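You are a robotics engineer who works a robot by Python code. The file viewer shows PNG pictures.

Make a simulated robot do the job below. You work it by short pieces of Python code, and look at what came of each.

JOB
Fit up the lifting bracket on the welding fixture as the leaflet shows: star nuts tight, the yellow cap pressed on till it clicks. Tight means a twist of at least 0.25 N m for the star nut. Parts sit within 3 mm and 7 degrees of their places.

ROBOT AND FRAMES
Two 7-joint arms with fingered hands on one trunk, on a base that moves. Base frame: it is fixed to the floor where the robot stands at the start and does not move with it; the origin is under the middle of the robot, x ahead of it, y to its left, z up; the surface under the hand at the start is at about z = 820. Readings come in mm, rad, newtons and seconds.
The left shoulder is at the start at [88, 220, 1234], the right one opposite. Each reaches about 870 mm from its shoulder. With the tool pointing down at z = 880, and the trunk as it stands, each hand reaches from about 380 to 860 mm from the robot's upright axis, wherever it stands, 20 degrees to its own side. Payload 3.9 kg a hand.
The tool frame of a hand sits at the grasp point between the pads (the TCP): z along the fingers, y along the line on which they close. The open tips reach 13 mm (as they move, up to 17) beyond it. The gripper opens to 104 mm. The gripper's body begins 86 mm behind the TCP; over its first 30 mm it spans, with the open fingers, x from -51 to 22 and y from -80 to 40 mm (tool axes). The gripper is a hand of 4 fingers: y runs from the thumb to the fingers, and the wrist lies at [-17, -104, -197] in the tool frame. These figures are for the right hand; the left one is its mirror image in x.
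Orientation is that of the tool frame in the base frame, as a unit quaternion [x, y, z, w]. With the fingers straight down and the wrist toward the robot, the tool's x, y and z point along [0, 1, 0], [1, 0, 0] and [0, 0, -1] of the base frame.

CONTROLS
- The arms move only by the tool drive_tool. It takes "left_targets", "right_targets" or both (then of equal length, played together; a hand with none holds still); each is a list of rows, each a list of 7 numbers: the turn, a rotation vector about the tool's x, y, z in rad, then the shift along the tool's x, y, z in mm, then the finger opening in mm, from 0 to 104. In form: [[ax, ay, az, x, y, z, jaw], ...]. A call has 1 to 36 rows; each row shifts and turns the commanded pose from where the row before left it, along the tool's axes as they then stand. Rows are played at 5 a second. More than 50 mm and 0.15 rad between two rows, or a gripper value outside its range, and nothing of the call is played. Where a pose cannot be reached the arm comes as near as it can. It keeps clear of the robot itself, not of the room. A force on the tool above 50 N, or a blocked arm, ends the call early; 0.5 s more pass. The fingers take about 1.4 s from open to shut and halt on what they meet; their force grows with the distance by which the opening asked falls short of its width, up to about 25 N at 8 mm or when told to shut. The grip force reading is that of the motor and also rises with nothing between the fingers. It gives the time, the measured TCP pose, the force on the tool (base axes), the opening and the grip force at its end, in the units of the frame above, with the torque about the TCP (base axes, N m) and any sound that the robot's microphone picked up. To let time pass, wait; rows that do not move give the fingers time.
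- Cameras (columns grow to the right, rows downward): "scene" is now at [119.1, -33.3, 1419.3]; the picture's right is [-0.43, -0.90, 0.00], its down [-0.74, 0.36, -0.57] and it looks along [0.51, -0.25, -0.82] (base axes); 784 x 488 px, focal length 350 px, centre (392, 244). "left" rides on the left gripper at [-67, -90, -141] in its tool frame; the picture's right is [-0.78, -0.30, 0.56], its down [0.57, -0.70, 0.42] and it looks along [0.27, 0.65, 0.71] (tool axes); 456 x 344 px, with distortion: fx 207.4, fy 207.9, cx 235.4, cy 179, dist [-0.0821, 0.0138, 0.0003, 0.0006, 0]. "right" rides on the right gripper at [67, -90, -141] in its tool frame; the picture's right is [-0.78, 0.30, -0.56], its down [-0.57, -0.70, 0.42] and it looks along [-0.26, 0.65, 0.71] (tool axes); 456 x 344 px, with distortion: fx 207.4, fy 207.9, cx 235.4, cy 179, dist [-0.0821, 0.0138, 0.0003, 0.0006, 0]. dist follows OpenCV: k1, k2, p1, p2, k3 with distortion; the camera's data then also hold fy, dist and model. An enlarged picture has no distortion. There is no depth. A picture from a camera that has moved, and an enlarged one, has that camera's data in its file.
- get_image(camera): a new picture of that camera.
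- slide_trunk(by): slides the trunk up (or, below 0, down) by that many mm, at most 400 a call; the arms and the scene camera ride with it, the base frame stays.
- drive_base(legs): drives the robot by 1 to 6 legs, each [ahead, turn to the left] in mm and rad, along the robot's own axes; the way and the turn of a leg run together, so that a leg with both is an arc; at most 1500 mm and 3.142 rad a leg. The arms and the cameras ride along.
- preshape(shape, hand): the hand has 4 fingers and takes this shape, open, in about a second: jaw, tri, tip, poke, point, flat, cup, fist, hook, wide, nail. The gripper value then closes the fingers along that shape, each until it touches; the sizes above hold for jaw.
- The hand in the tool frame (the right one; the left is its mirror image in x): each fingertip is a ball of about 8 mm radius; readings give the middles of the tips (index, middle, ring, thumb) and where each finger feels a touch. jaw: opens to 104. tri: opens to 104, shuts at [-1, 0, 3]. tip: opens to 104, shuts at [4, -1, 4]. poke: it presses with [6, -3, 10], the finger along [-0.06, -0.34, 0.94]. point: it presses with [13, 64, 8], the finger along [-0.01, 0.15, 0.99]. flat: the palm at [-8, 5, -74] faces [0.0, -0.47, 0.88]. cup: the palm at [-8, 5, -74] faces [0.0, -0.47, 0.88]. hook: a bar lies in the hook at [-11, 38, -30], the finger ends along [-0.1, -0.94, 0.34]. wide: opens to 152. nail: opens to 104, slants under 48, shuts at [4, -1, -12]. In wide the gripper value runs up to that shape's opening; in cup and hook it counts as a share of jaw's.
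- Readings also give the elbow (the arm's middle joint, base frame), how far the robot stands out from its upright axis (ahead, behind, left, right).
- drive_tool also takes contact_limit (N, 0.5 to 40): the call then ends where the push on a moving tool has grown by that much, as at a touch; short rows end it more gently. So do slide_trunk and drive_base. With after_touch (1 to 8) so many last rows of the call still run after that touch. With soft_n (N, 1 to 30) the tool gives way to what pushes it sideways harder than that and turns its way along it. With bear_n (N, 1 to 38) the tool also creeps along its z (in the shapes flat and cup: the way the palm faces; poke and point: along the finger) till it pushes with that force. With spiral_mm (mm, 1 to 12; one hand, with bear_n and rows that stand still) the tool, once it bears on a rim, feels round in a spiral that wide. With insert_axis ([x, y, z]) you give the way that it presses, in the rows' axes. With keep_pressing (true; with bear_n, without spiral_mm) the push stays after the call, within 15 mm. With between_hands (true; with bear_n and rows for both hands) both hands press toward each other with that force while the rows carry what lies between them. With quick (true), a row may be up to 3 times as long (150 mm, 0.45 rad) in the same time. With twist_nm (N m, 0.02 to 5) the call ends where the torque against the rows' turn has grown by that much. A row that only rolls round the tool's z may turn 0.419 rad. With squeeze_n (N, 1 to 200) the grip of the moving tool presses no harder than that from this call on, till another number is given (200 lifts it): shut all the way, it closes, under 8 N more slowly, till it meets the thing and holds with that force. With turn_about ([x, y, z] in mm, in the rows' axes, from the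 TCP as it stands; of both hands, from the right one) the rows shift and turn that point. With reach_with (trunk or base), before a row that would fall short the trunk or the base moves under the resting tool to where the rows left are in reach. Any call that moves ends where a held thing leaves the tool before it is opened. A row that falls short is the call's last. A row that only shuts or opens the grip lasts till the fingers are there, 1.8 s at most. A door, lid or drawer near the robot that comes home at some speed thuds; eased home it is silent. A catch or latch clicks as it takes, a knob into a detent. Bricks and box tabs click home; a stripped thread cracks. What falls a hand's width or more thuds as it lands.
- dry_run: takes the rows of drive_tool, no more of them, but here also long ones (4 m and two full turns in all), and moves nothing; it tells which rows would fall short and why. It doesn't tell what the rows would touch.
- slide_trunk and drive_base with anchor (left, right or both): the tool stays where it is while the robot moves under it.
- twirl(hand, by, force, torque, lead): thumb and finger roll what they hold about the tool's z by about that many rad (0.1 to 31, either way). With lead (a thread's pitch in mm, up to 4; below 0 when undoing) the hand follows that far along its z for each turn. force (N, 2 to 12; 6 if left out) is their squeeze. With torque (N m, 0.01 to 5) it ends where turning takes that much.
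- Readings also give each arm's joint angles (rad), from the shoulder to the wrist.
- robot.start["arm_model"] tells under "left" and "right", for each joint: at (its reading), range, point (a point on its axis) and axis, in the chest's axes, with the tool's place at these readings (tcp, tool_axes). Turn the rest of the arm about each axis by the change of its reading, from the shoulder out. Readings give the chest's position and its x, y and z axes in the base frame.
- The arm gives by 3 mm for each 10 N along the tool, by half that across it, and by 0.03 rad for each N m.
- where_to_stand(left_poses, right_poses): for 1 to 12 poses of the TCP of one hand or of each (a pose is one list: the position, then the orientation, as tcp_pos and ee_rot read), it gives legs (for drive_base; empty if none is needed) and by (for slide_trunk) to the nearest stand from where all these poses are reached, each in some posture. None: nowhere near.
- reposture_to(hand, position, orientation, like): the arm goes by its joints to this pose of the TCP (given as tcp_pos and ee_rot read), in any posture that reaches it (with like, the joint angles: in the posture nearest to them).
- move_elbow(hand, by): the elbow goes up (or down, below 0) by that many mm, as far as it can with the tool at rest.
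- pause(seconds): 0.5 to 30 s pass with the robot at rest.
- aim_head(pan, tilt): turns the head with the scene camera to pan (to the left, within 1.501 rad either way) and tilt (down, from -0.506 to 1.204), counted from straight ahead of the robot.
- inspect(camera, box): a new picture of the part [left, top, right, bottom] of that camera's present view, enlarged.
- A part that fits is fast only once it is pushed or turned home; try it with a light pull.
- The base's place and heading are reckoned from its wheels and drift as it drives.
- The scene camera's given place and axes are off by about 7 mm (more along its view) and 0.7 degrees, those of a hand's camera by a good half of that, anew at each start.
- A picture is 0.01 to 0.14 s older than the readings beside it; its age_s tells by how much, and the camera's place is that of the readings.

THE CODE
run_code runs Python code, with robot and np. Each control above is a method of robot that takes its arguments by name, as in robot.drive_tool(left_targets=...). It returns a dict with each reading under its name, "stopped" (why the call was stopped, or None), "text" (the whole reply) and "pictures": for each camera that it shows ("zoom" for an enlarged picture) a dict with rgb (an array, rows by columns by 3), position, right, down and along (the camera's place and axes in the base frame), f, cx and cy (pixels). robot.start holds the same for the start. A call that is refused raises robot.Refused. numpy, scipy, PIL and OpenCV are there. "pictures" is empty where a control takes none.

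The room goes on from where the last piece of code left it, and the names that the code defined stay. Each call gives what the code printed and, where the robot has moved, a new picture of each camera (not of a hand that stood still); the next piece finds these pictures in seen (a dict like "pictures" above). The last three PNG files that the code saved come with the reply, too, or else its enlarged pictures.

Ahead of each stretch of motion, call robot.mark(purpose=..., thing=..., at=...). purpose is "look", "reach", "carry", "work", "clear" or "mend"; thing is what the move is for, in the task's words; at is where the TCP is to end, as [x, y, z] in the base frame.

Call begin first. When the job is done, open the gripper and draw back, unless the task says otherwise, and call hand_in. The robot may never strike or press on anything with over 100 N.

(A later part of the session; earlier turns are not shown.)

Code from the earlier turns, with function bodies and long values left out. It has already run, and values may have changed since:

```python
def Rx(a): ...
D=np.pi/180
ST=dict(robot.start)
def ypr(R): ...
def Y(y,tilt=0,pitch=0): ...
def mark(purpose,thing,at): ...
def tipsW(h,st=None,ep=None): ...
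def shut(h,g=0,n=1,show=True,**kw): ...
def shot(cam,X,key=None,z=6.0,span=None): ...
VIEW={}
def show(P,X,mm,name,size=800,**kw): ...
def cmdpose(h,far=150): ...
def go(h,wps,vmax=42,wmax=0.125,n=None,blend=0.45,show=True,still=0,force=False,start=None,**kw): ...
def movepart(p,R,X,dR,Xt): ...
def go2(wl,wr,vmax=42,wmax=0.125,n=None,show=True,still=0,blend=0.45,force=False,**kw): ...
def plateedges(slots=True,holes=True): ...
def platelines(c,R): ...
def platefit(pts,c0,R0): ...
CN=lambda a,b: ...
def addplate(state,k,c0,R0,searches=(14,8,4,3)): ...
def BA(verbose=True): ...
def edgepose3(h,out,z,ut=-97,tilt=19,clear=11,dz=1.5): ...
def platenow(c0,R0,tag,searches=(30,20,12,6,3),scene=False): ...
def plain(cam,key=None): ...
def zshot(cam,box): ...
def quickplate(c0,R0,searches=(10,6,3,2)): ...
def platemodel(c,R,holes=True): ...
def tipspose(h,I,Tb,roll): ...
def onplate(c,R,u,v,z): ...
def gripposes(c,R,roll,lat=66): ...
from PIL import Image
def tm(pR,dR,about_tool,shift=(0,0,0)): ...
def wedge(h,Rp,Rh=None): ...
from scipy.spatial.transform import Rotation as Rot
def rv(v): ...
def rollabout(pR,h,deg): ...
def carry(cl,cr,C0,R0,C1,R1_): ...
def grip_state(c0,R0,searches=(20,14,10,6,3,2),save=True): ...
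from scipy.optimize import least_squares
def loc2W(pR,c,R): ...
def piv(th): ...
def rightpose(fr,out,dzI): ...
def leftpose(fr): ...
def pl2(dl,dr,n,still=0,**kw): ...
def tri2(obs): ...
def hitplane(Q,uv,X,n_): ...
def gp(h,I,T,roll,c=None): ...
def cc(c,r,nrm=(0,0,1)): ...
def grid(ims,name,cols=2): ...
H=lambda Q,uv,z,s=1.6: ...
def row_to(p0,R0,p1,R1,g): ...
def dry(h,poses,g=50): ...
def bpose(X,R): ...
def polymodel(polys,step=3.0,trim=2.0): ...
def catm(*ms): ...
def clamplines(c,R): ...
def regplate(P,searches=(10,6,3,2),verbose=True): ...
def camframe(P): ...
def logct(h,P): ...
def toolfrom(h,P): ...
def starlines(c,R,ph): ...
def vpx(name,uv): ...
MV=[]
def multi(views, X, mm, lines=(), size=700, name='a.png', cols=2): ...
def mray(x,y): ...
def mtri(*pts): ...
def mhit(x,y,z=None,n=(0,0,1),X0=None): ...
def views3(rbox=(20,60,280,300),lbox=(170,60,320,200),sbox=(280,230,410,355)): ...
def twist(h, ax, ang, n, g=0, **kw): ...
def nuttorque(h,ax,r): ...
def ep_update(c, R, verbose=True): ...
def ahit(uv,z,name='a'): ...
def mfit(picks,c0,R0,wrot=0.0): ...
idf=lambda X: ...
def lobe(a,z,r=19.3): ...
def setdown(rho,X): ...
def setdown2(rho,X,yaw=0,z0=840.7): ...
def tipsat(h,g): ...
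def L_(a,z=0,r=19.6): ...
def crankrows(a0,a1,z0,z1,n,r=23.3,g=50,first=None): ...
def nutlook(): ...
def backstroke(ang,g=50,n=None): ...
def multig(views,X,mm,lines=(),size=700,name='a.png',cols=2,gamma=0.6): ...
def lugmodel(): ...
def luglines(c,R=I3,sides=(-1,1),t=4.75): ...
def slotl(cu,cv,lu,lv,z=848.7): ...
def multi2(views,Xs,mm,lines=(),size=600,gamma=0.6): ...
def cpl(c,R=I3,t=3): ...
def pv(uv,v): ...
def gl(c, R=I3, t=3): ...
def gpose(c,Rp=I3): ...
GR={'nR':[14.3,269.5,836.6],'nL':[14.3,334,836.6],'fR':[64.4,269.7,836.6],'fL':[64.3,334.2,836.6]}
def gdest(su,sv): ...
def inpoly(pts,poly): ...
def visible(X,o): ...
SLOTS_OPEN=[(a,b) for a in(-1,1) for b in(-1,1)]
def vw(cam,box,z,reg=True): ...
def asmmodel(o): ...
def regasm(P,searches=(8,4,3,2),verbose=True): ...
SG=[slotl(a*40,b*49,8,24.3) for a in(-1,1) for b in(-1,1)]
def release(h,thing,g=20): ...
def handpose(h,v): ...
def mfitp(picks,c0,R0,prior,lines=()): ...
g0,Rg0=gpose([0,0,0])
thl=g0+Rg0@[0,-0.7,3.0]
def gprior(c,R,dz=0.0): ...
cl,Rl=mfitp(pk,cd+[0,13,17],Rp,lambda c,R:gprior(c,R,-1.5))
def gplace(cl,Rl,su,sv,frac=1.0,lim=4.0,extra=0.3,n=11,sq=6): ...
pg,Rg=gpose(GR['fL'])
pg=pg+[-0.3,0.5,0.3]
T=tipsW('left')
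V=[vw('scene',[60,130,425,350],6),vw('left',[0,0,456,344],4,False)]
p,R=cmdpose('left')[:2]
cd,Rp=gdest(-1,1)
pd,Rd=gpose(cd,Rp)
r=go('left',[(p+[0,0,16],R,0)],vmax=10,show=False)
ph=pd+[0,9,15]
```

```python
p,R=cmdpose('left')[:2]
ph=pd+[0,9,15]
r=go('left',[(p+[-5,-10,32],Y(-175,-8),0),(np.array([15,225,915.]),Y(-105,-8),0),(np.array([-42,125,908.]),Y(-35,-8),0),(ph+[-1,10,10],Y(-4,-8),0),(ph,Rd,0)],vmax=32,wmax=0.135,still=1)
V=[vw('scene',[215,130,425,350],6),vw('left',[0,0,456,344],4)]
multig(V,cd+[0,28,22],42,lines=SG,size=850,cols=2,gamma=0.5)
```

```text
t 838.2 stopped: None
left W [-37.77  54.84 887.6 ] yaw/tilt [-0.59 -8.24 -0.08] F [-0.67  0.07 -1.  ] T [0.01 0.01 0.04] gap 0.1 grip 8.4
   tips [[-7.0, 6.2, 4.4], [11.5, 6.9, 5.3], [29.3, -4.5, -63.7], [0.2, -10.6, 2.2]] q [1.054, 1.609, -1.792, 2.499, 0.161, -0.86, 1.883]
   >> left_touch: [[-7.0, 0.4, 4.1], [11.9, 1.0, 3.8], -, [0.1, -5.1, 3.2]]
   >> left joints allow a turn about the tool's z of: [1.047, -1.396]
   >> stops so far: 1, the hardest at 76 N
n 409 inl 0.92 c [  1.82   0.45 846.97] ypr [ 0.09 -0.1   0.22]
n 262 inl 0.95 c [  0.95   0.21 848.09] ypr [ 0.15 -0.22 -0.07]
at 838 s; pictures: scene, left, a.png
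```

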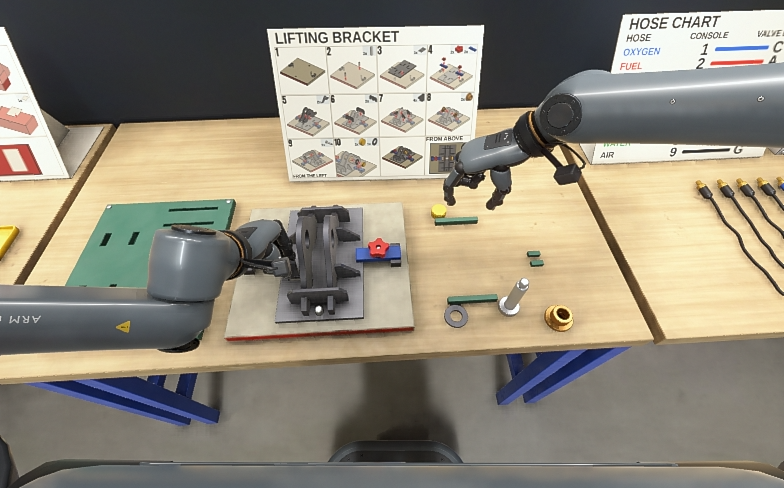

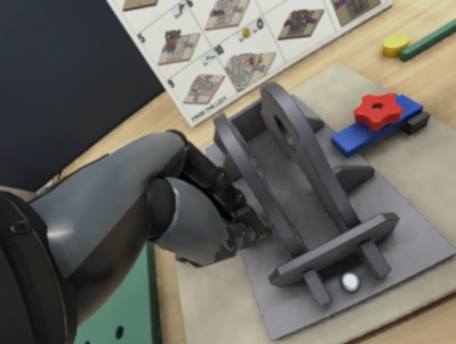

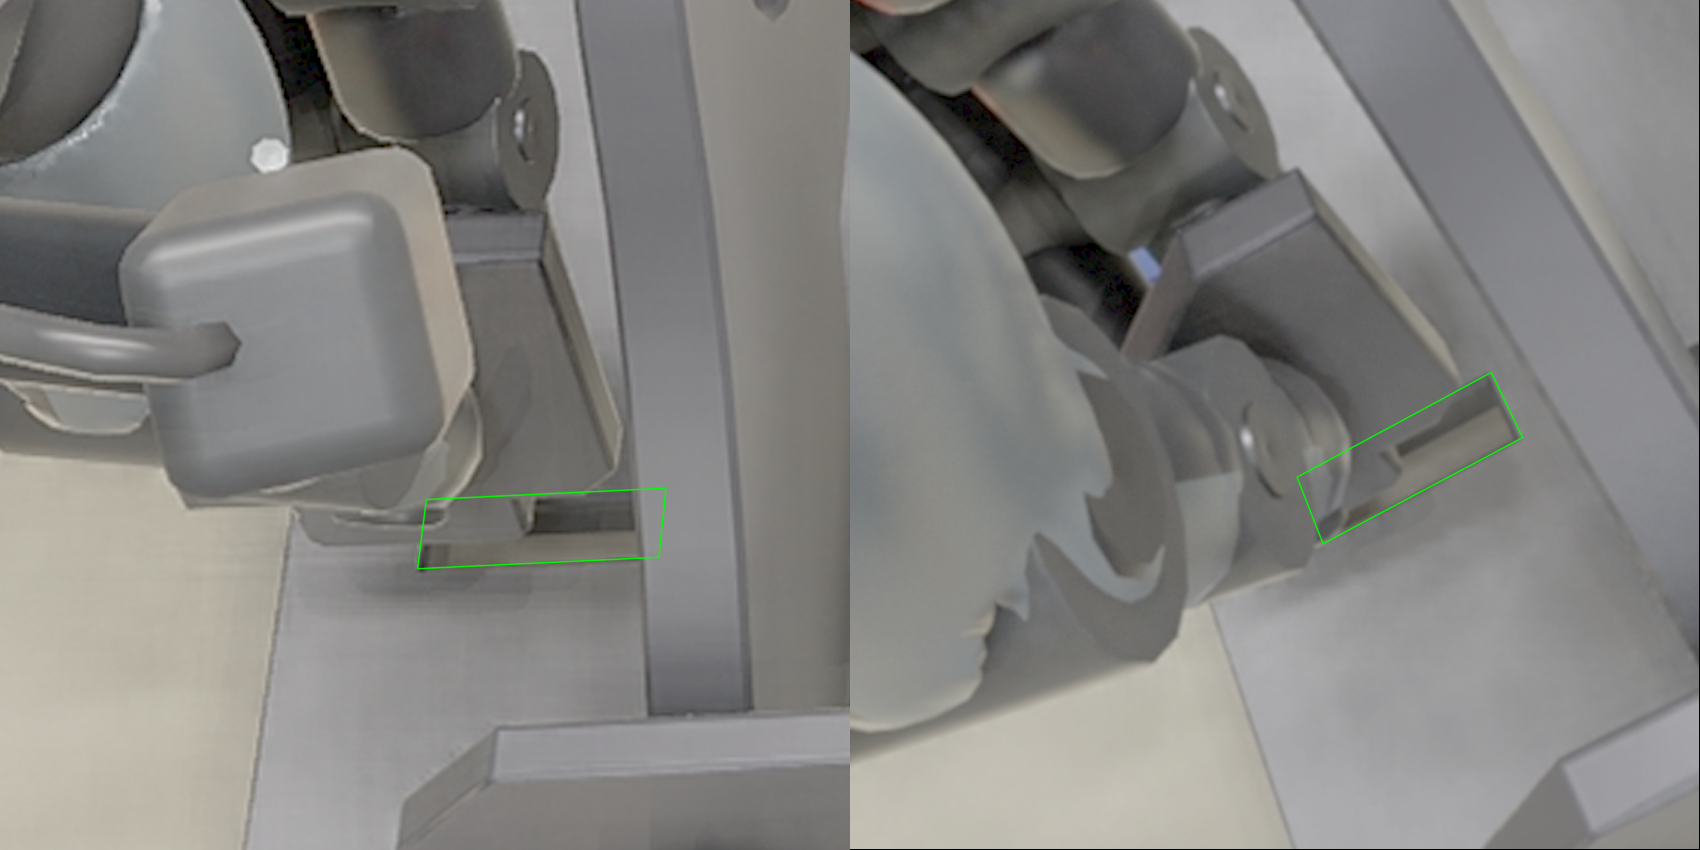

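```python
ph_,Rh=handpose('left',V[1]); print(ph_,ypr(Rh),cmdpose('left')[0])
def gprior(c,R,dz=0.0,y=-1.3):
    e=(c+R@(thl+[0,0,dz]))-(ph_+Rh@[0,y,3.0]); rr=Rot.from_matrix(R@(Rh@Rg0.T).T).as_rotvec()
    return [e[0]*0.8,e[1]*0.2,e[2]*0.3,rr[0]/0.08,rr[1]/0.06]
pk=[([3,-42.5,0],(186,506)),([3,-33,0],(296,508)),([3,-31.5,-6.5],(320,545)),([3,-11.5,-6.5],(520,540)),([3,-10,0],(516,500)),([3,0,40],(541,261)),([-3,0,40],(545,211)),([3,0,4],(617,468)),([3,-4,0],(585,494)),
([3,0,40],(1316,215)),([-3,0,40],(1298,170)),([3,-12,40],(1196,284)),([-3,-12,40],(1178,234)),([3,0,4],(1458,382)),([3,-4,0],(1440,416)),([3,-10,0],(1381,452))]
cl,Rl=mfitp(pk,cd+[0,9,15],Rp,lambda c,R:gprior(c,R,0,-2.1))
print(cl+Rl@[0,-21.5,-6.5],cd+Rp@[0,-21.5,0])
```

```text
[-37.98  54.67 889.02] [-0.46 -8.13  0.29] [-38.23  55.44 887.62]
fit [-41.19  37.52 863.61] [-179.86   -3.82   -0.77] res [0.61 0.95 0.46 0.79 0.58 0.28 0.29 0.29 0.34 0.57 0.31 0.45 0.03 0.63 0.38 0.94] [ 0.21  0.16 -0.47  0.2   1.03]
[-41.66  59.11 857.42] [-39.36  49.29 848.7 ]
at 838 s; pictures: scene
```

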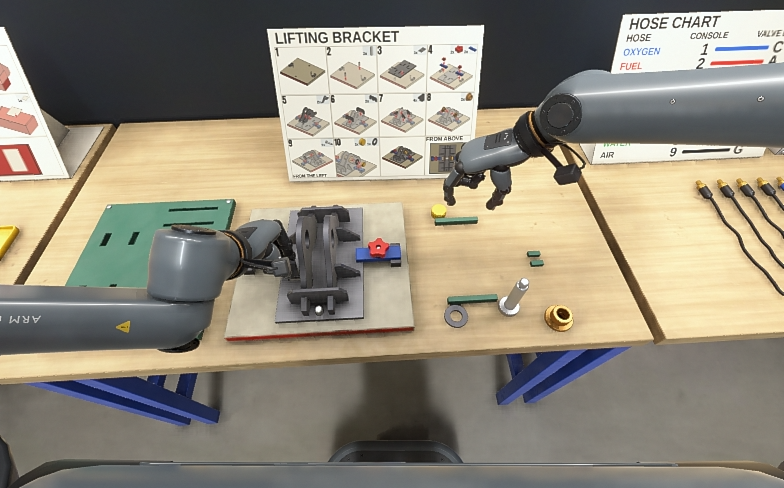

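```python
def gplace(cl,Rl,su,sv,frac=1.0,lim=4.0,extra=0.3,n=11,sq=6):
    cd,Rp=gdest(su,sv); p,R=cmdpose('left')[:2]
    w=Rot.from_matrix(Rp@Rl.T).as_rotvec()*frac; dR=rv(w)
    tab=cl+Rl@[0,-21.5,-6.5]; tgt=cd+Rp@[0,-21.6,0]; tgt[2]=851.7
    p1,R1=movepart(p,R,tab,dR,tgt); dz=851.7-(848.7-6.5)+extra
    mark('carry','gusset',p1-[0,0,dz])
    r=go('left',[(p1,R1,0),(p1-[0,0,dz],R1,0)],vmax=3,wmax=0.03,n=n,contact_limit=lim,blend=0.15,squeeze_n=sq)
    print('down',cmdpose('left')[0]-p1,'of',dz); return r
r=gplace(cl,Rl,-1,1,1.0,n=10)
V=[vw('scene',[215,130,425,350],6),vw('left',[0,0,456,344],4)]
multig(V,cd+[0,25,18],36,lines=gl(cd,Rp),size=750,cols=2,gamma=0.5)
```

```text
t 840.5 stopped: None
left W [-37.96  46.95 873.1 ] yaw/tilt [-0.97 -8.68 -3.84] F [ 1.56 -0.15  0.8 ] T [0.05 0.06 0.02] gap 0.1 grip 6.0
   tips [[-6.7, 4.9, 4.1], [10.8, 3.9, 4.2], [29.3, -4.5, -63.7], [-0.6, -9.4, 1.8]] q [0.972, 1.553, -1.789, 2.456, -0.026, -0.887, 1.991]
   >> left_touch: [[-6.6, 1.8, 3.4], [11.0, 0.7, 1.9], -, [-0.5, -4.3, 2.9]]
   >> left joints allow a turn about the tool's z of: [6.283, -1.571]
   >> stops so far: 1, the hardest at 76 N
down [-0.02  0.38 -9.67] of 9.8
n 393 inl 0.92 c [  2.09   0.44 846.9 ] ypr [ 0.1  -0.08  0.25]
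n 230 inl 0.96 c [  1.11  -0.03 847.29] ypr [ 0.11 -0.19 -0.  ]
at 841 s; pictures: scene, left, a.png
```

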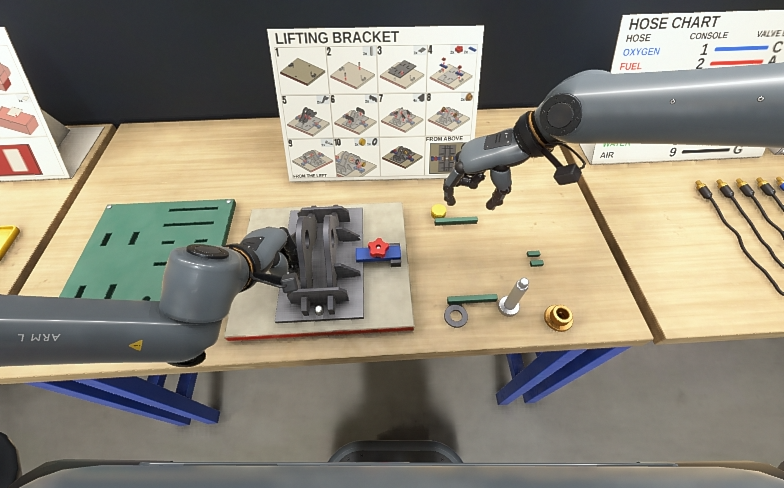

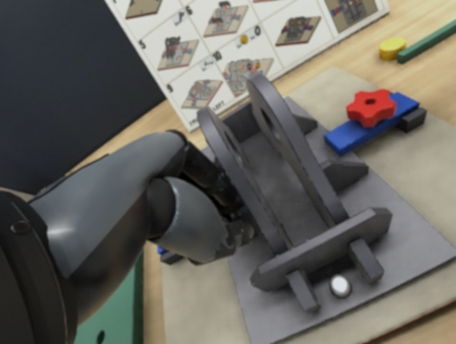

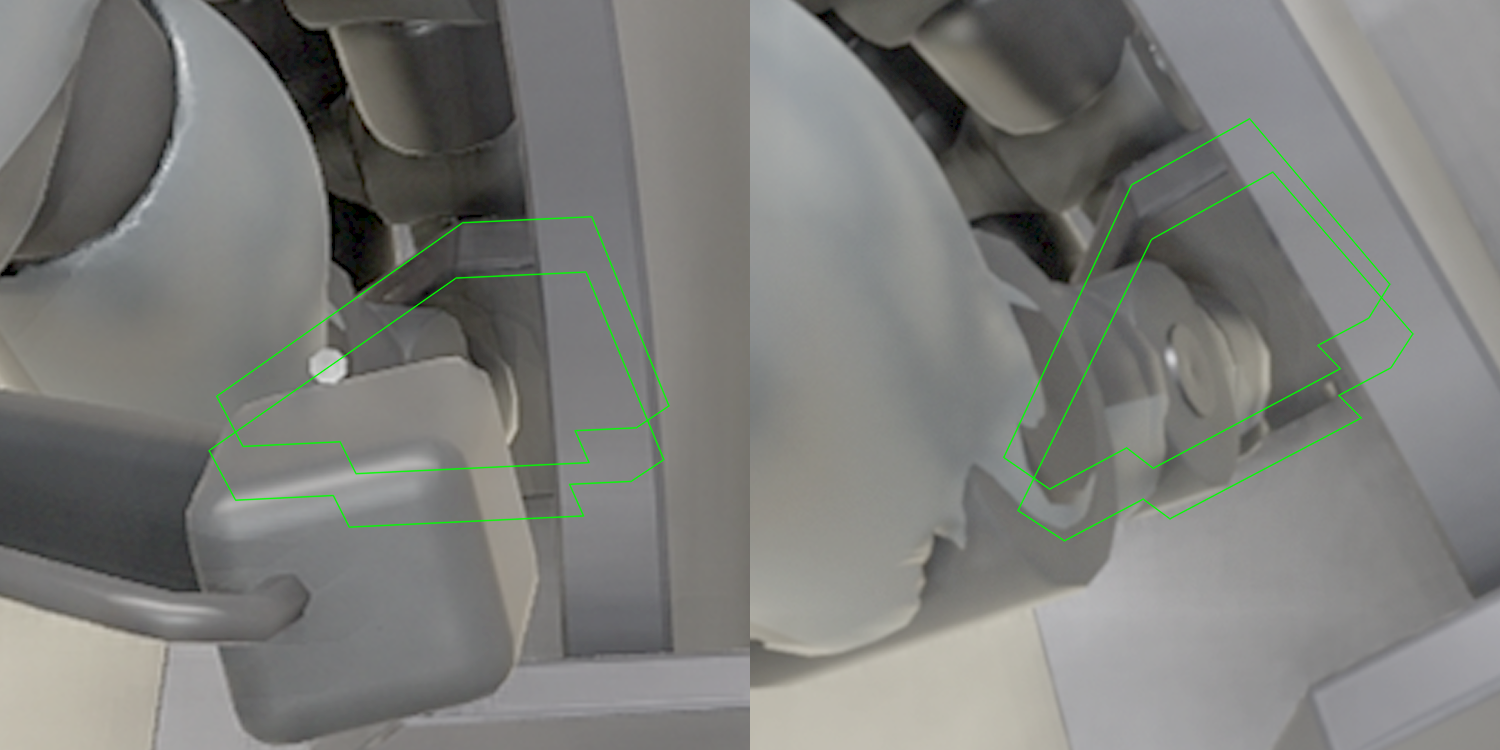

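```python
SLOTS_OPEN.clear()
Sv=vw('scene',[215,120,600,350],6); Rv=vw('right',[0,0,456,344],5)
items={'pin':[-109,-335,872],'bush1':[-134,-415,833],'washer':[-118.4,-236.9,822],'cap':[115.5,-235.9,830],'bush2':[300.3,-492,835]}
ims=[];mv=[]
for k,mm in (('pin',58),('bush1',32),('washer',30),('cap',30),('bush2',32)):
    P_,f,fi=Sv; show(P_,fi(np.array(items[k],float)),mm,'a.png',size=600,gamma=0.7); ims.append(Image.open('a.png').copy()); mv.append((VIEW['a'],f,fi))
for k,mm in (('pin',40),('washer',30),('cap',30)):
    P_,f,fi=Rv; X=np.array(items[k],float); X[2]=825; show(P_,fi(X),mm,'a.png',size=600,gamma=0.7); ims.append(Image.open('a.png').copy()); mv.append((VIEW['a'],f,fi))
MV[:]=mv+[(600,3)]; grid(ims,'a.png',3)
```

```text
n 384 inl 0.92 c [  2.12   0.45 846.82] ypr [ 0.1  -0.09  0.23]
n 276 inl 0.96 c [  0.93   0.65 847.34] ypr [ 0.08 -0.04  0.02]
at 841 s; pictures: a.png
```

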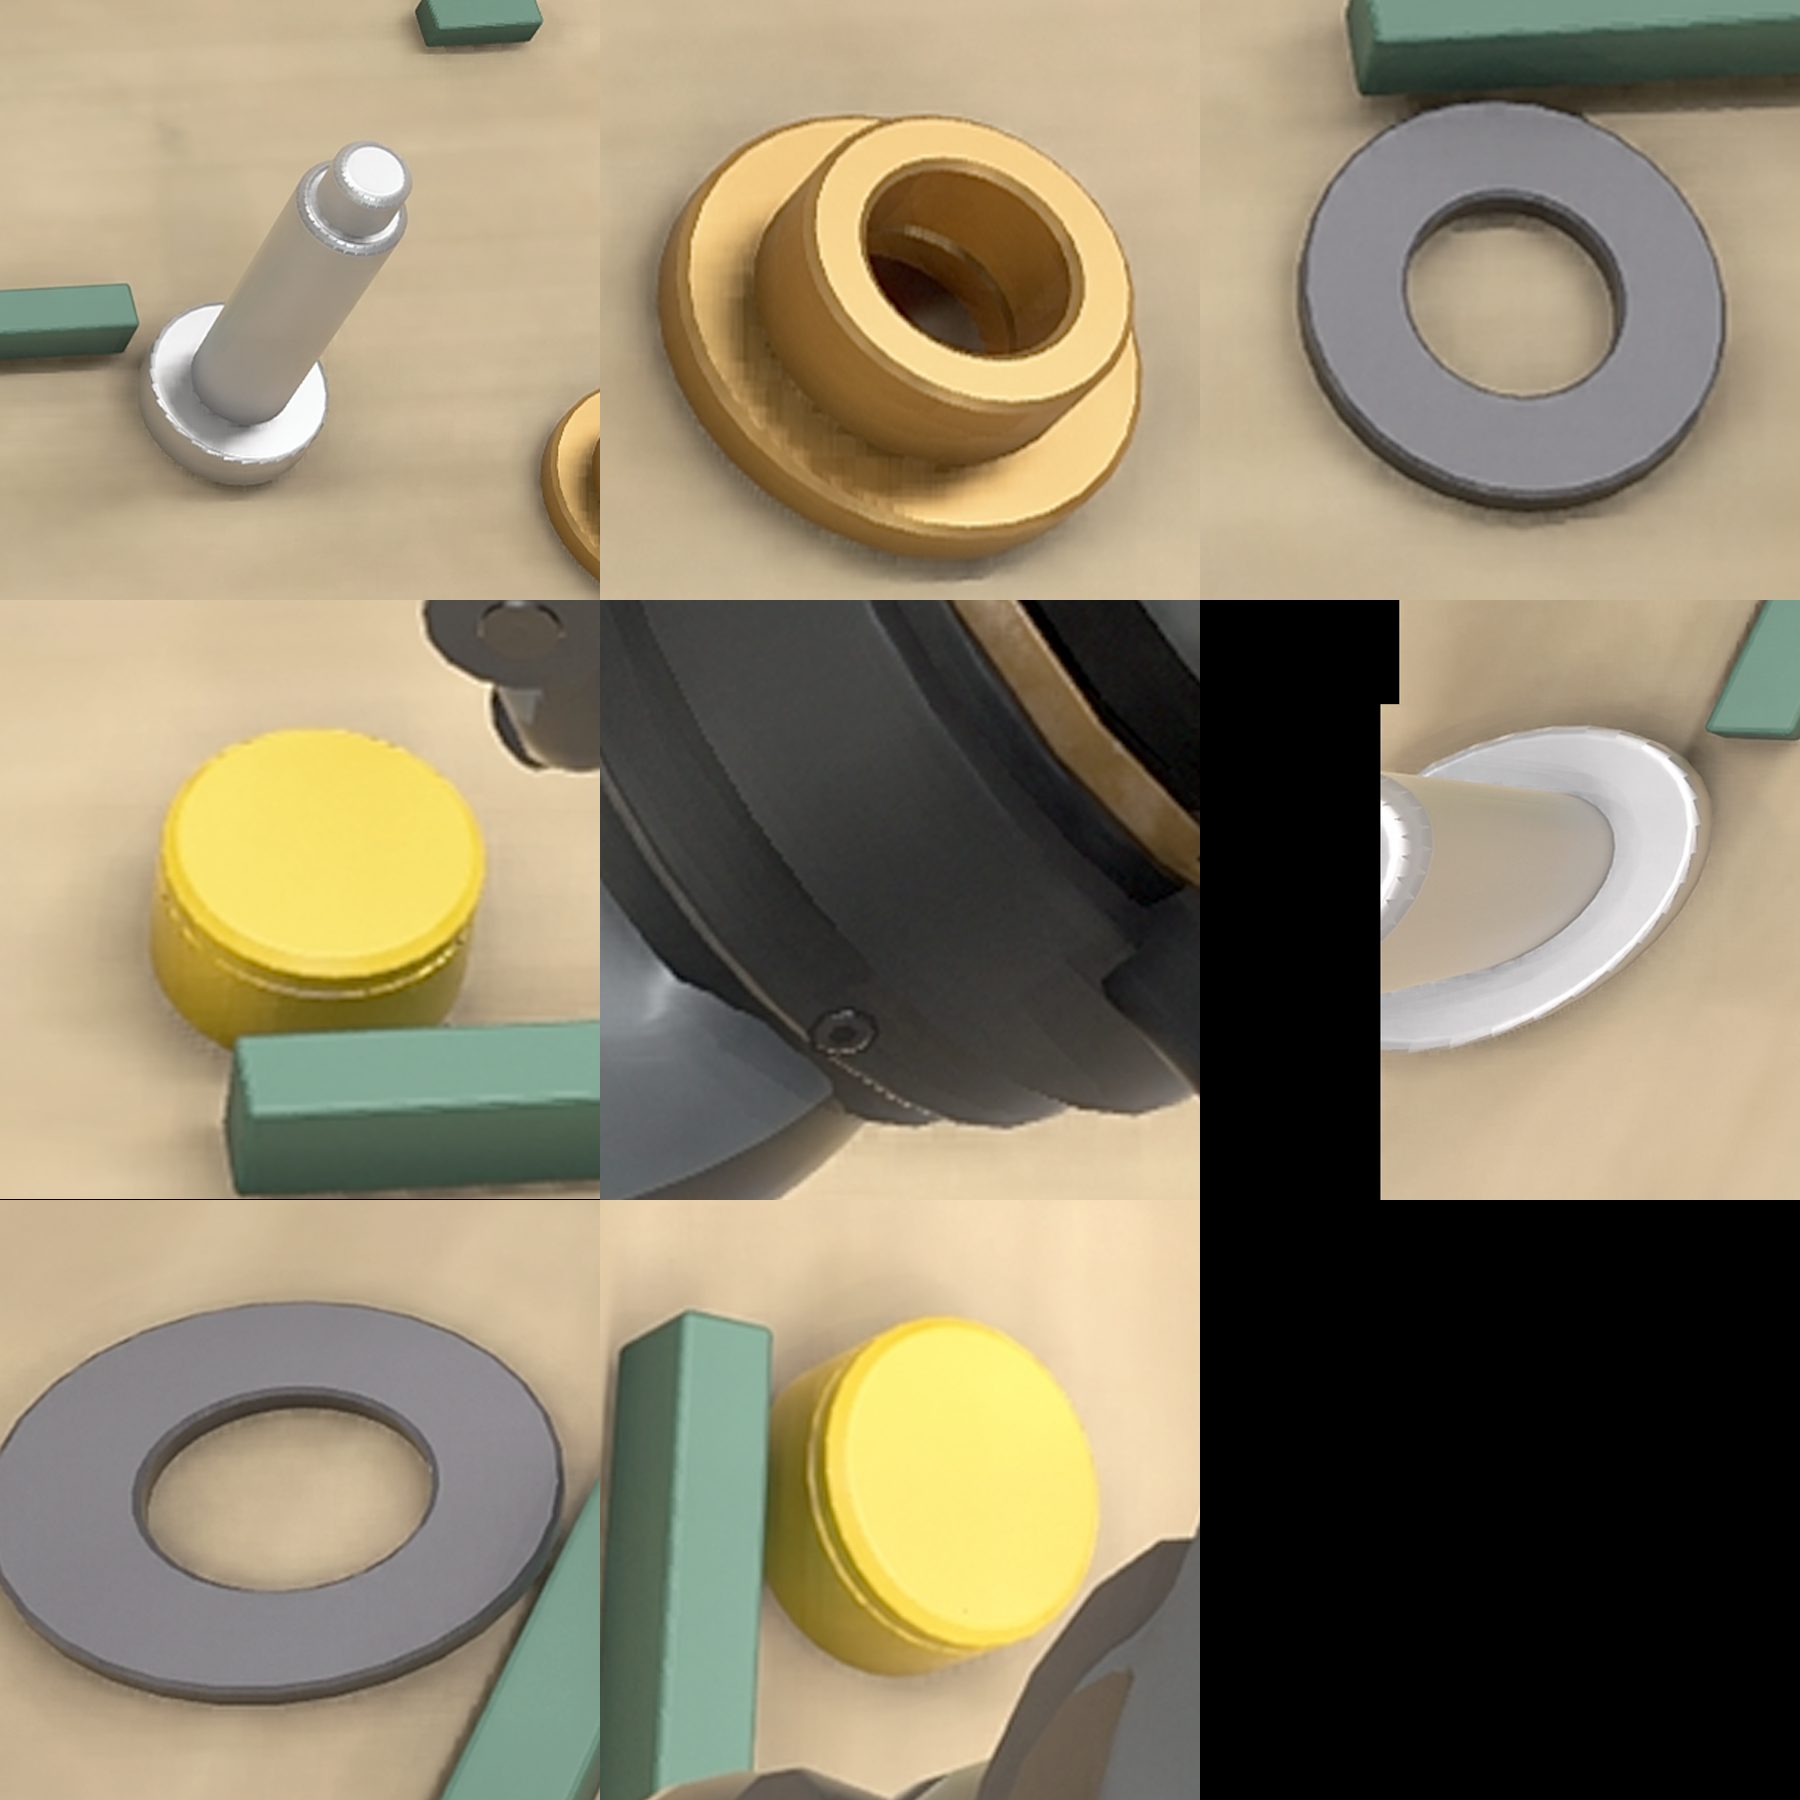

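```python
def revfit(groups,c0,fix):
    # groups: {name:(r0,z0,[picks])}; fix: dict name->z or 'same:name'
    names=list(groups); rays={k:[mray(*uv) for uv in groups[k][2]] for k in names}
    x0=list(c0)+[v for k in names for v in groups[k][:2]]
    def f(x):
        out=[]
        for i,k in enumerate(names):
            r_,z=x[2+2*i:4+2*i]
            for o,d in rays[k]:
                X=o+d*(z-o[2])/d[2]; out.append(np.hypot(*(X[:2]-x[:2]))-r_)
            if k in fix: out.append(10*(z-(fix[k] if not isinstance(fix[k],tuple) else x[3+2*names.index(fix[k][0])]+fix[k][1])))
        return out
    s=least_squares(f,x0); print('axis',np.round(s.x[:2],1),{k:np.round(s.x[2+2*i:4+2*i],1).tolist() for i,k in enumerate(names)},'rms %.2f'%np.std(s.fun)); return s.x
revfit({'fb':(24,820.5,[(660,310),(680,380),(740,455),(840,528),(950,560),(1030,545)]),
'ft':(23,826,[(690,275),(715,360),(790,450),(880,510),(960,527),(1040,510),(1110,450),(1133,380),(850,120),(760,145),(705,210)]),
'root':(17,826,[(755,275),(775,345),(850,420),(960,463),(1040,445)]),
'top':(16,845,[(816,215),(840,295),(900,360),(1010,402),(1090,375),(1128,300),(1100,215),(1020,143),(925,118),(850,140)]),
'bore':(11,845,[(862,230),(890,305),(1000,360),(1060,338),(1084,280),(1050,205),(945,157),(885,175)])},[-134,-415],{'fb':820.8,'root':('ft',0),'bore':('top',0)})
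revfit({'hb':(18,820.5,[(141,400),(160,445),(200,475),(245,486),(285,472)]),
'ht':(17,828,[(152,375),(175,430),(240,460),(300,448),(326,400),(215,307),(170,328)]),
'root':(10,828,[(194,368),(210,405),(252,423),(283,412)]),
'sh':(10,915,[(298,200),(315,238),(355,256),(395,243),(407,215),(312,170)]),
'tip':(6,925,[(345,175),(360,197),(385,200),(405,182),(395,155),(370,146)])},[-109,-335],{'hb':820.8,'root':('ht',0)})
revfit({'o':(22,823,[(1306,290),(1360,425),(1520,492),(1670,440),(1722,310),(1660,165),(1500,101),(1365,160),(300,1302),(562,1480),(450,1640),(240,1690),(40,1625),(70,1385),(500,1365)]),
'i':(11,823,[(1402,280),(1440,365),(1525,398),(1600,365),(1625,300),(1590,220),(1505,188),(1432,215),(133,1505),(300,1388),(438,1475),(275,1592),(380,1560),(180,1565)]),
'ib':(11,820.3,[(1500,212),(1570,228),(1440,240),(300,1408),(200,1440),(390,1425)])},[-118,-237],{'i':('o',0)})
revfit({'t':(14,837,[(178,840),(230,925),(330,958),(430,925),(472,850),(420,760),(320,731),(220,765),(843,1460),(880,1570),(985,1632),(1070,1590),(1095,1500),(1040,1375),(945,1325),(870,1370)]),
'b':(16,820.5,[(152,950),(185,1015),(225,1045),(455,1010),(790,1600),(850,1660),(905,1675)])},[115,-236],{})
```

```text
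axis [-132.8 -420.1] {'fb': [25.4, 820.8], 'ft': [23.1, 824.8], 'root': [16.4, 824.8], 'top': [15.9, 840.7], 'bore': [11.4, 840.7]} rms 0.32
axis [-107.7 -334.7] {'hb': [17.6, 820.8], 'ht': [17.4, 831.4], 'root': [9.2, 831.4], 'sh': [9.8, 907.1], 'tip': [5.6, 920.8]} rms 0.35
axis [-119.4 -237. ] {'o': [20.6, 826.7], 'i': [10.9, 826.8], 'ib': [9.1, 826.3]} rms 0.56
axis [ 114.2 -237.2] {'t': [14.5, 840.0], 'b': [16.0, 825.2]} rms 0.34
at 841 s; pictures: none, as the robot has not moved
```

```python
def frame(e,z):
    e=np.array(e,float); e/=np.linalg.norm(e); z=np.array(z,float); z=z-(z@e)*e; z/=np.linalg.norm(z); return np.array([np.cross(e,z),e,z]).T
def pinch(X,e,zdir,ti,tt):
    ti=np.array(ti,float); tt=np.array(tt,float); R=frame(e,zdir)@frame(ti-tt,[0,0,1]).T
    return np.array(X,float)-R@((ti+tt)/2),R
LI,LT=[-9.6,30,4.3],[0,-31.5,3.2]; RI,RT=[8.5,21,4.3],[0,-25,3.2]
B1=np.array([-132.8,-420.1,820.3]); BETA=40*D; TAU=12*D
HO=np.array([30,-10,1015.]); aH=Rx(BETA)@[0,0,1]
zt=lambda t:np.array([0,-np.sin(t),-np.cos(t)])
pLh,RLh=pinch(HO,[1,0,0],zt(np.pi/2-BETA+TAU),LI,LT)
pRg,RRg=pinch(B1+[0,0,14.6],[0,1,0],[0,0,-1],RI,RT)
pRh,RRh=pinch(HO+aH*12.1,Rx(BETA)@[0,1,0],-aH,RI,RT)
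HOLE=np.array([0.3,0,913.7])
pLr,RLr=pinch(HOLE+[0,-35,0],[-1,0,0],zt(-TAU),LI,LT)
pLl,RLl=pinch(HOLE+[0,35,0],[1,0,0],zt(TAU),LI,LT)
for n_,(a_,b_) in dict(Lh=(pLh,RLh),Rg=(pRg,RRg),Rh=(pRh,RRh),Lr=(pLr,RLr),Ll=(pLl,RLl)).items(): print(n_,np.round(a_,1),ypr(b_))
p,R=cmdpose('left')[:2]
print(dry('left',[(p+[0,10,30],R),(np.array([-10,90,935.]),Y(0,-20)),(pLh-70*RLh[:,2],RLh),(pLh,RLh),(np.array([20,0,1020.]),Y(-90,-15)),(pLr+[0,-30,70],RLr),(pLr+[0,-20,0],RLr),(pLr,RLr)],60))
print(dry('left',[(p+[0,10,30],R),(np.array([-10,90,935.]),Y(0,-20)),(pLh-70*RLh[:,2],RLh),(pLh,RLh),(np.array([15,80,985.]),Y(9,-35)),(pLl+[0,25,0],RLl),(pLl,RLl)],60))
print(dry('right',[(pRg+[0,0,115],RRg),(pRg,RRg),(pRg+[0,0,130],RRg),(pRh,RRh),(pRh+aH*60,RRh)],52))
B2=np.array([300.3,-492,820.3]); 
for e in (90,45,10):
    a_,b_=pinch(B2+[0,0,14.6],[np.cos(e*D),np.sin(e*D),0],[0,0,-1],RI,RT); print(e,dry('right',[(a_+[0,0,60],b_),(a_,b_)],52))
print(ST['chest'] if 'chest' in ST else [k for k in ST])
```

```text
Lh [  29.9   -4.4 1012.5] [ 18.48 -60.89  15.25]
Rg [-128.3 -419.   838.7] [79.53  0.24 -1.32]
Rh [  34.5  -19.4 1027.9] [ 82.1    6.89 -40.87]
Lr [  0.4 -40.5 916.4] [-170.93  -12.01    0.88]
Ll [  0.2  40.5 916.4] [  9.07 -12.01   0.88]
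every row is in reach
every row is in reach
every row is in reach
90 right hand would fall short: row 1, 2 (row 1: the arm is stretched; short by 127.0 mm and 0.07 rad; no clear posture reaches the last pose from here; it does with the base 200.0 mm ahead and 0.0 to the left; with reach_with the robot looks for a place from which the rows are in reach)
45 right hand would fall short: row 1, 2 (row 1: the arm is stretched; short by 54.0 mm and 0.087 rad; no clear posture reaches the last pose from here; it does with the base 100.0 mm ahead and 0.0 to the left and the trunk moved by -150.0; with reach_with the robot looks for a place from which the rows are in reach)
10 right hand would fall short: row 2 (row 2: the arm is stretched; short by 30.0 mm and 0.0 rad; the last pose is in reach with the trunk moved by -50.0 mm; with reach_with the robot looks for a place from which the rows are in reach)
['stopped', 'text', 'time', 'left_tcp_pos', 'left_ee_rot', 'left_force', 'left_ft_torque', 'left_finger_gap', 'left_grip_force', 'left_shape', 'left_fingertips', 'left_joint angles', 'left_elbow', 'right_tcp_pos', 'right_ee_rot', 'right_force', 'right_ft_torque', 'right_finger_gap', 'right_grip_force', 'right_shape', 'right_fingertips', 'right_joint angles', 'right_elbow', 'trunk travel left (down, up)', 'robot x, y, heading', 'stands out', 'chest position', 'chest axes', 'head pan, tilt', 'pictures', 'arm_model', "left joints allow a turn about the tool's z of", 'left_mean force', 'left_touch', 'right_mean force', 'stopped in row 9 (left hand)', "right joints allow a turn about the tool's z of", 'right_touch', 'stopped in row 5 (right hand)', 'stopped in row 6 (left hand)', 'stopped in row 9 (right hand)', 'stopped in row 7 (left hand)', 'stopped in row 6 (right hand)', 'stopped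 in row 8 (left hand)', 'stopped in row 10 (left hand)', 'stopped in row 8 (right hand)', 'fingers rolled', 'strokes', 'stopped in row 23 (right hand)', 'stopped in row 3 (right hand)', 'stopped in row 11 (left hand)', 'stops so far', 'stopped in row 1 (left hand)']
at 841 s; pictures: scene
```

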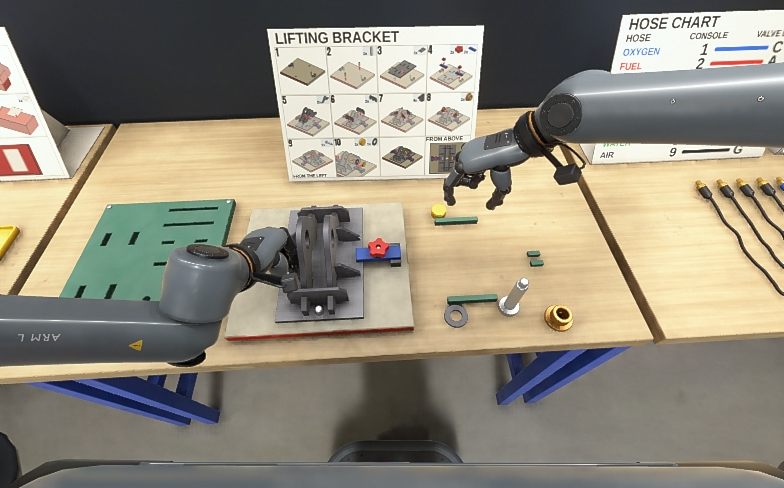

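```python
p,R=release('left','gusset',18)
pw=pLh-75*RLh[:,2]
mark('reach','bushing',pRg)
wl=[(p+[0,9,34],R,18),(np.array([-15,90,945.]),Y(2,-22),30),(pw,RLh,60)]
wr=[(np.array([-60,-400,955.]),RRg,52),(pRg+[0,-3,95],RRg,52),(pRg+[0,0,22],RRg,52)]
r=go2(wl,wr,vmax=36,still=1)
def bl(c,a=(0,0,1)):
    # c: centre of the flange's outer face
    a=np.array(a,float); c=np.array(c,float)
    return [cc(c+a*0.5,25,a),cc(c+a*5,24.3,a),cc(c+a*20.3,16.2,a),cc(c+a*20.3,11.3,a)]
Sv=vw('scene',[215,120,620,370],6); Rv=vw('right',[60,100,330,320],4,False)
T=tipsW('right')
multig([Sv,Rv],B1+[0,0,18],48,lines=bl(B1)+[cc(T[i],8) for i in(0,3)],size=750,cols=2,gamma=0.7)
```

```text
t 845.6 stopped: None
left W [  30.38   62.57 1046.7 ] yaw/tilt [ 18.01 -60.88  14.85] F [ 0.37  0.14 -0.1 ] T [ 0.03 -0.01 -0.02] gap 59.1 grip 0.1
   tips [[-10.1, 38.5, 3.6], [11.1, 39.0, 3.9], [30.4, -6.9, -53.7], [-0.4, -39.4, 2.5]] q [1.485, 1.936, -2.012, 2.372, 0.874, 0.112, 1.881]
right W [-130.23 -419.98  862.8 ] yaw/tilt [79.19  0.01 -1.31] F [-0.9  0.4  0.4] T [-0.02 -0.02  0.02] gap 51.3 grip 0.0
   tips [[9.7, 33.1, 3.8], [-11.0, -2.9, -46.1], [-29.5, -6.8, -53.8], [0.3, -34.1, 2.5]] q [1.218, 1.833, -1.74, 2.239, 2.299, -0.642, -1.377]
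   >> left joints allow a turn about the tool's z of: [5.76, 0.0]
   >> right joints allow a turn about the tool's z of: [0.349, -2.967]
   >> stops so far: 1, the hardest at 76 N
n 410 inl 0.93 c [  1.99   0.34 846.94] ypr [ 0.1  -0.08  0.17]
at 846 s; pictures: scene, right, left, a.png
```

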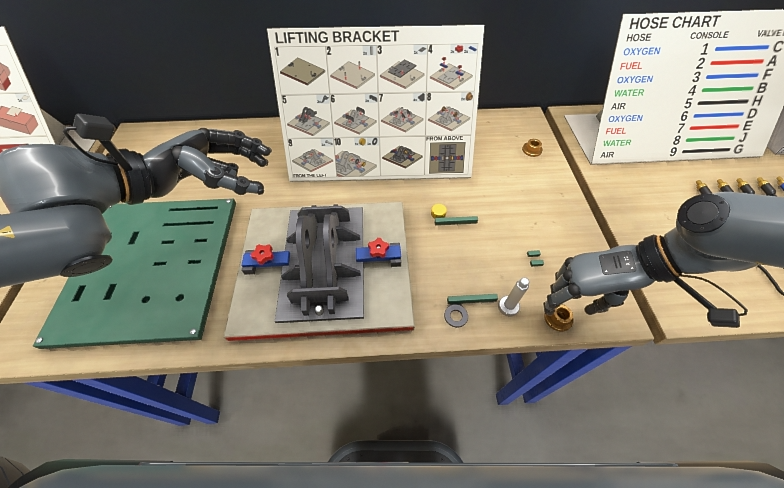

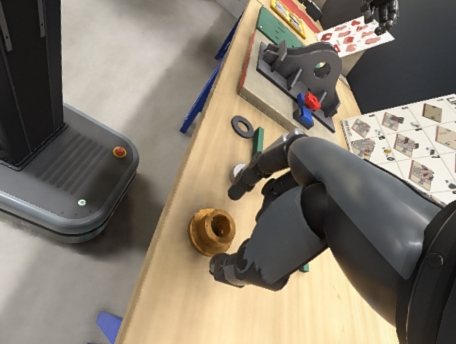

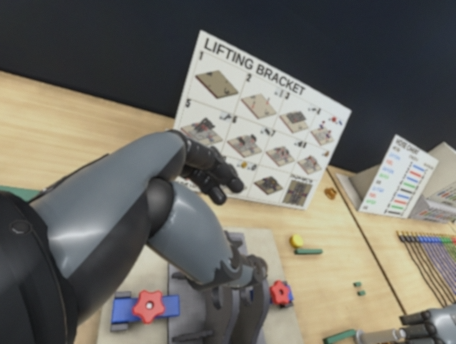

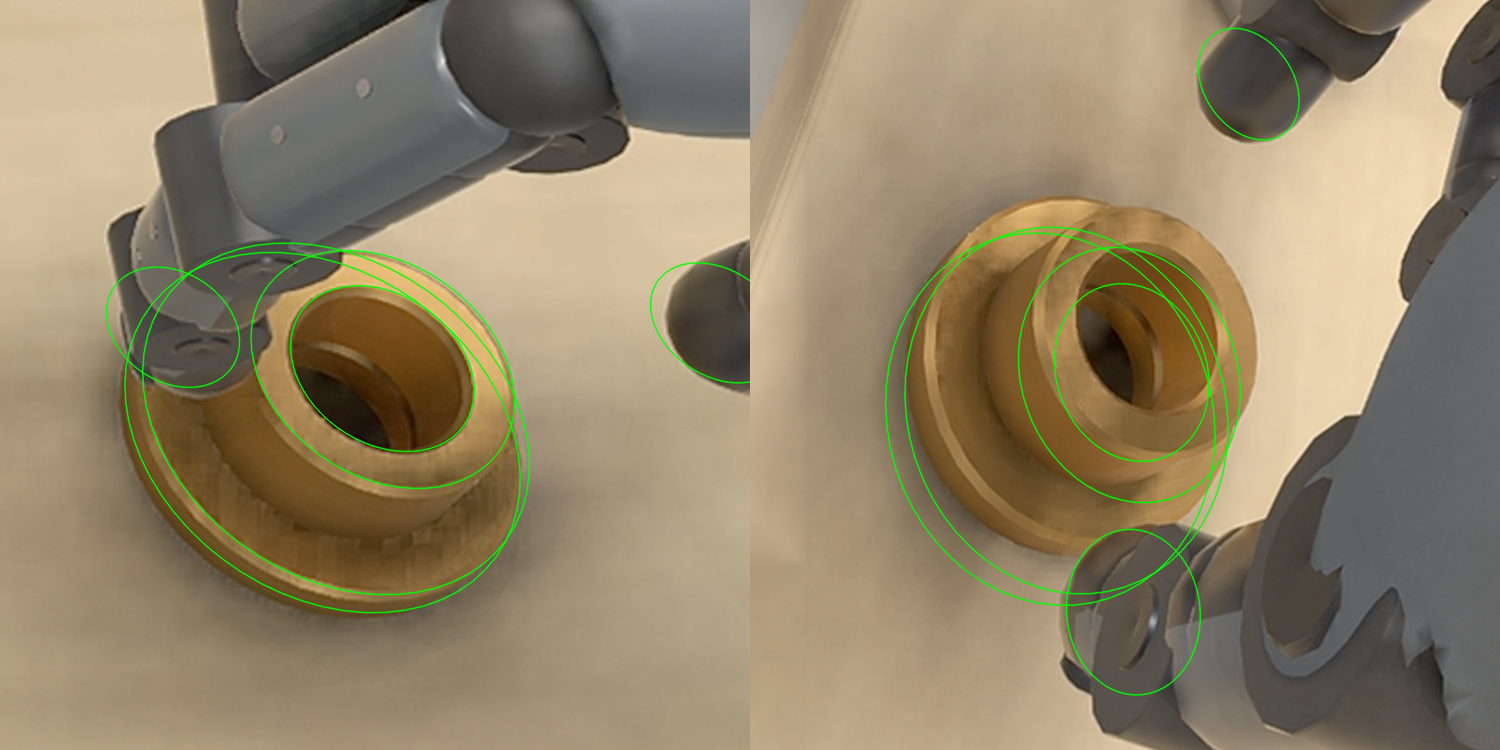

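```python
print(mtri((383,368),(1147,332)))
x=revfit({'fb':(25,820.5,[(908,370),(925,450),(985,520),(1060,554),(930,280)]),
'ft':(23,826,[(940,350),(960,440),(1020,500),(1075,525),(975,250),(1050,205)]),
'root':(17,826,[(983,350),(1005,425),(1070,487),(1130,503)]),
'top':(16,845,[(1046,310),(1070,395),(1130,445),(1180,452),(1240,410),(1255,330),(1215,245),(1135,208),(1075,230)]),
'bore':(11,845,[(1076,305),(1100,378),(1168,415),(1218,365),(1200,285),(1130,247),(1090,265)])},[-134,-415],{'fb':820.8,'root':('ft',0),'bore':('top',0)})
print(handpose('right',Rv)[0],cmdpose('right')[0])
```

```text
(array([-134.87, -417.26,  846.04]), array([0.12, 0.12]))
axis [-132.9 -415.3] {'fb': [23.3, 820.8], 'ft': [22.4, 829.9], 'root': [17.7, 829.9], 'top': [15.7, 843.9], 'bore': [10.8, 843.9]} rms 0.45
[-129.86 -419.93  862.49] [-128.26 -419.08  861.02]
at 846 s; pictures: scene
```

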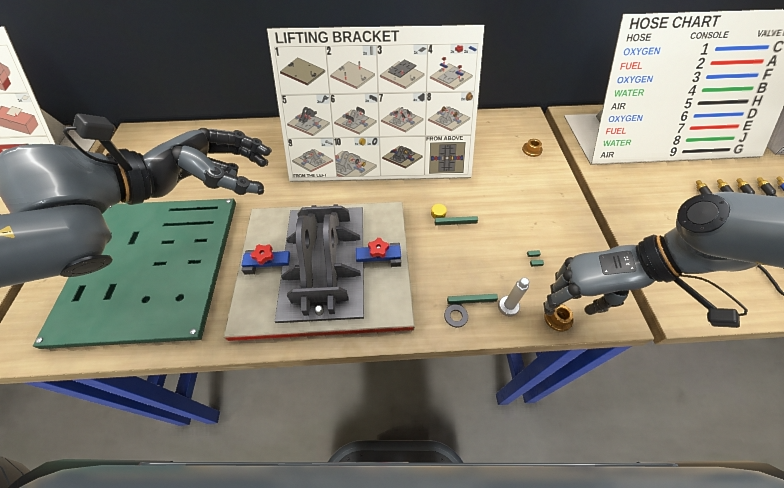

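```python
Rz6=shot('right',B1+[0,4,12],z=4.5)
multig([(Sv[0],idf,idf),(Rz6,idf,idf)],B1+[0,4,13],31,size=880,cols=2,gamma=0.65)
```

```text
at 846 s; pictures: a.png
```

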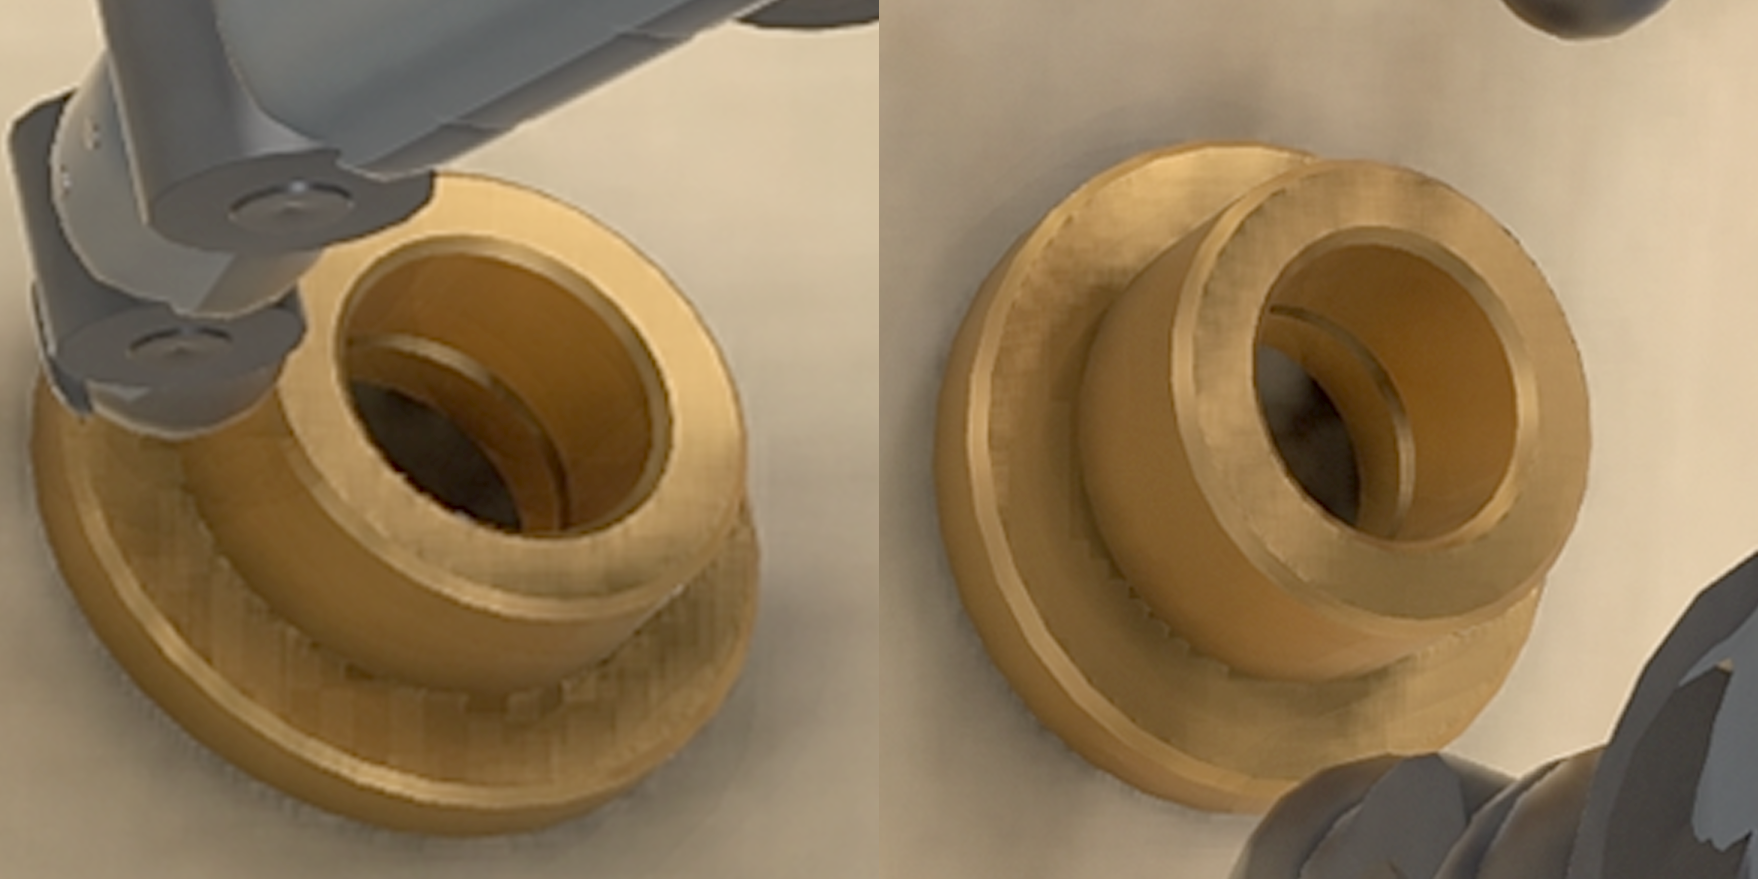

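```python
G={'fb':(24,821,[(934,450),(955,580),(1020,700),(1120,785),(1220,812),(30,450),(70,590),(190,730),(330,808),(460,834),(580,815)]),
'ft':(23,828,[(989,430),(1012,560),(1080,680),(1170,752),(1270,780),(1010,290),(1110,180),(1230,147),(95,500),(160,615),(290,730),(470,790),(620,765),(730,660)]),
'root':(17,828,[(1078,420),(1110,550),(1200,650),(1310,680),(1100,320),(185,480),(250,590),(370,670),(500,695)]),
'top':(16,844,[(1194,360),(1220,480),(1310,585),(1420,618),(1520,590),(1585,430),(1540,270),(1370,166),(1240,225),(300,440),(420,565),(570,600),(700,550),(740,440),(670,285),(470,177)]),
'bore':(11,844,[(1253,350),(1290,475),(1410,548),(1500,520),(1540,410),(1480,275),(1360,225),(1285,262),(335,345),(400,470),(560,541),(640,515),(674,420),(600,285),(455,233),(365,272)])}
x=revfit(G,[-134,-415],{'root':('ft',0),'bore':('top',0)})
Gr={k:(v[0],v[1],[p for p in v[2] if p[0]>880]) for k,v in G.items()}
x=revfit(Gr,[-134,-415],{'fb':821.2,'root':('ft',0),'bore':('top',0)})
```

```text
axis [-133.5 -415.6] {'fb': [23.9, 822.4], 'ft': [22.9, 828.8], 'root': [16.1, 828.8], 'top': [15.6, 845.0], 'bore': [11.3, 845.0]} rms 0.22
axis [-133.  -415.3] {'fb': [23.8, 821.2], 'ft': [23.0, 828.2], 'root': [16.2, 828.2], 'top': [15.6, 844.2], 'bore': [11.3, 844.2]} rms 0.16
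at 846 s; pictures: none, as the robot has not moved
```

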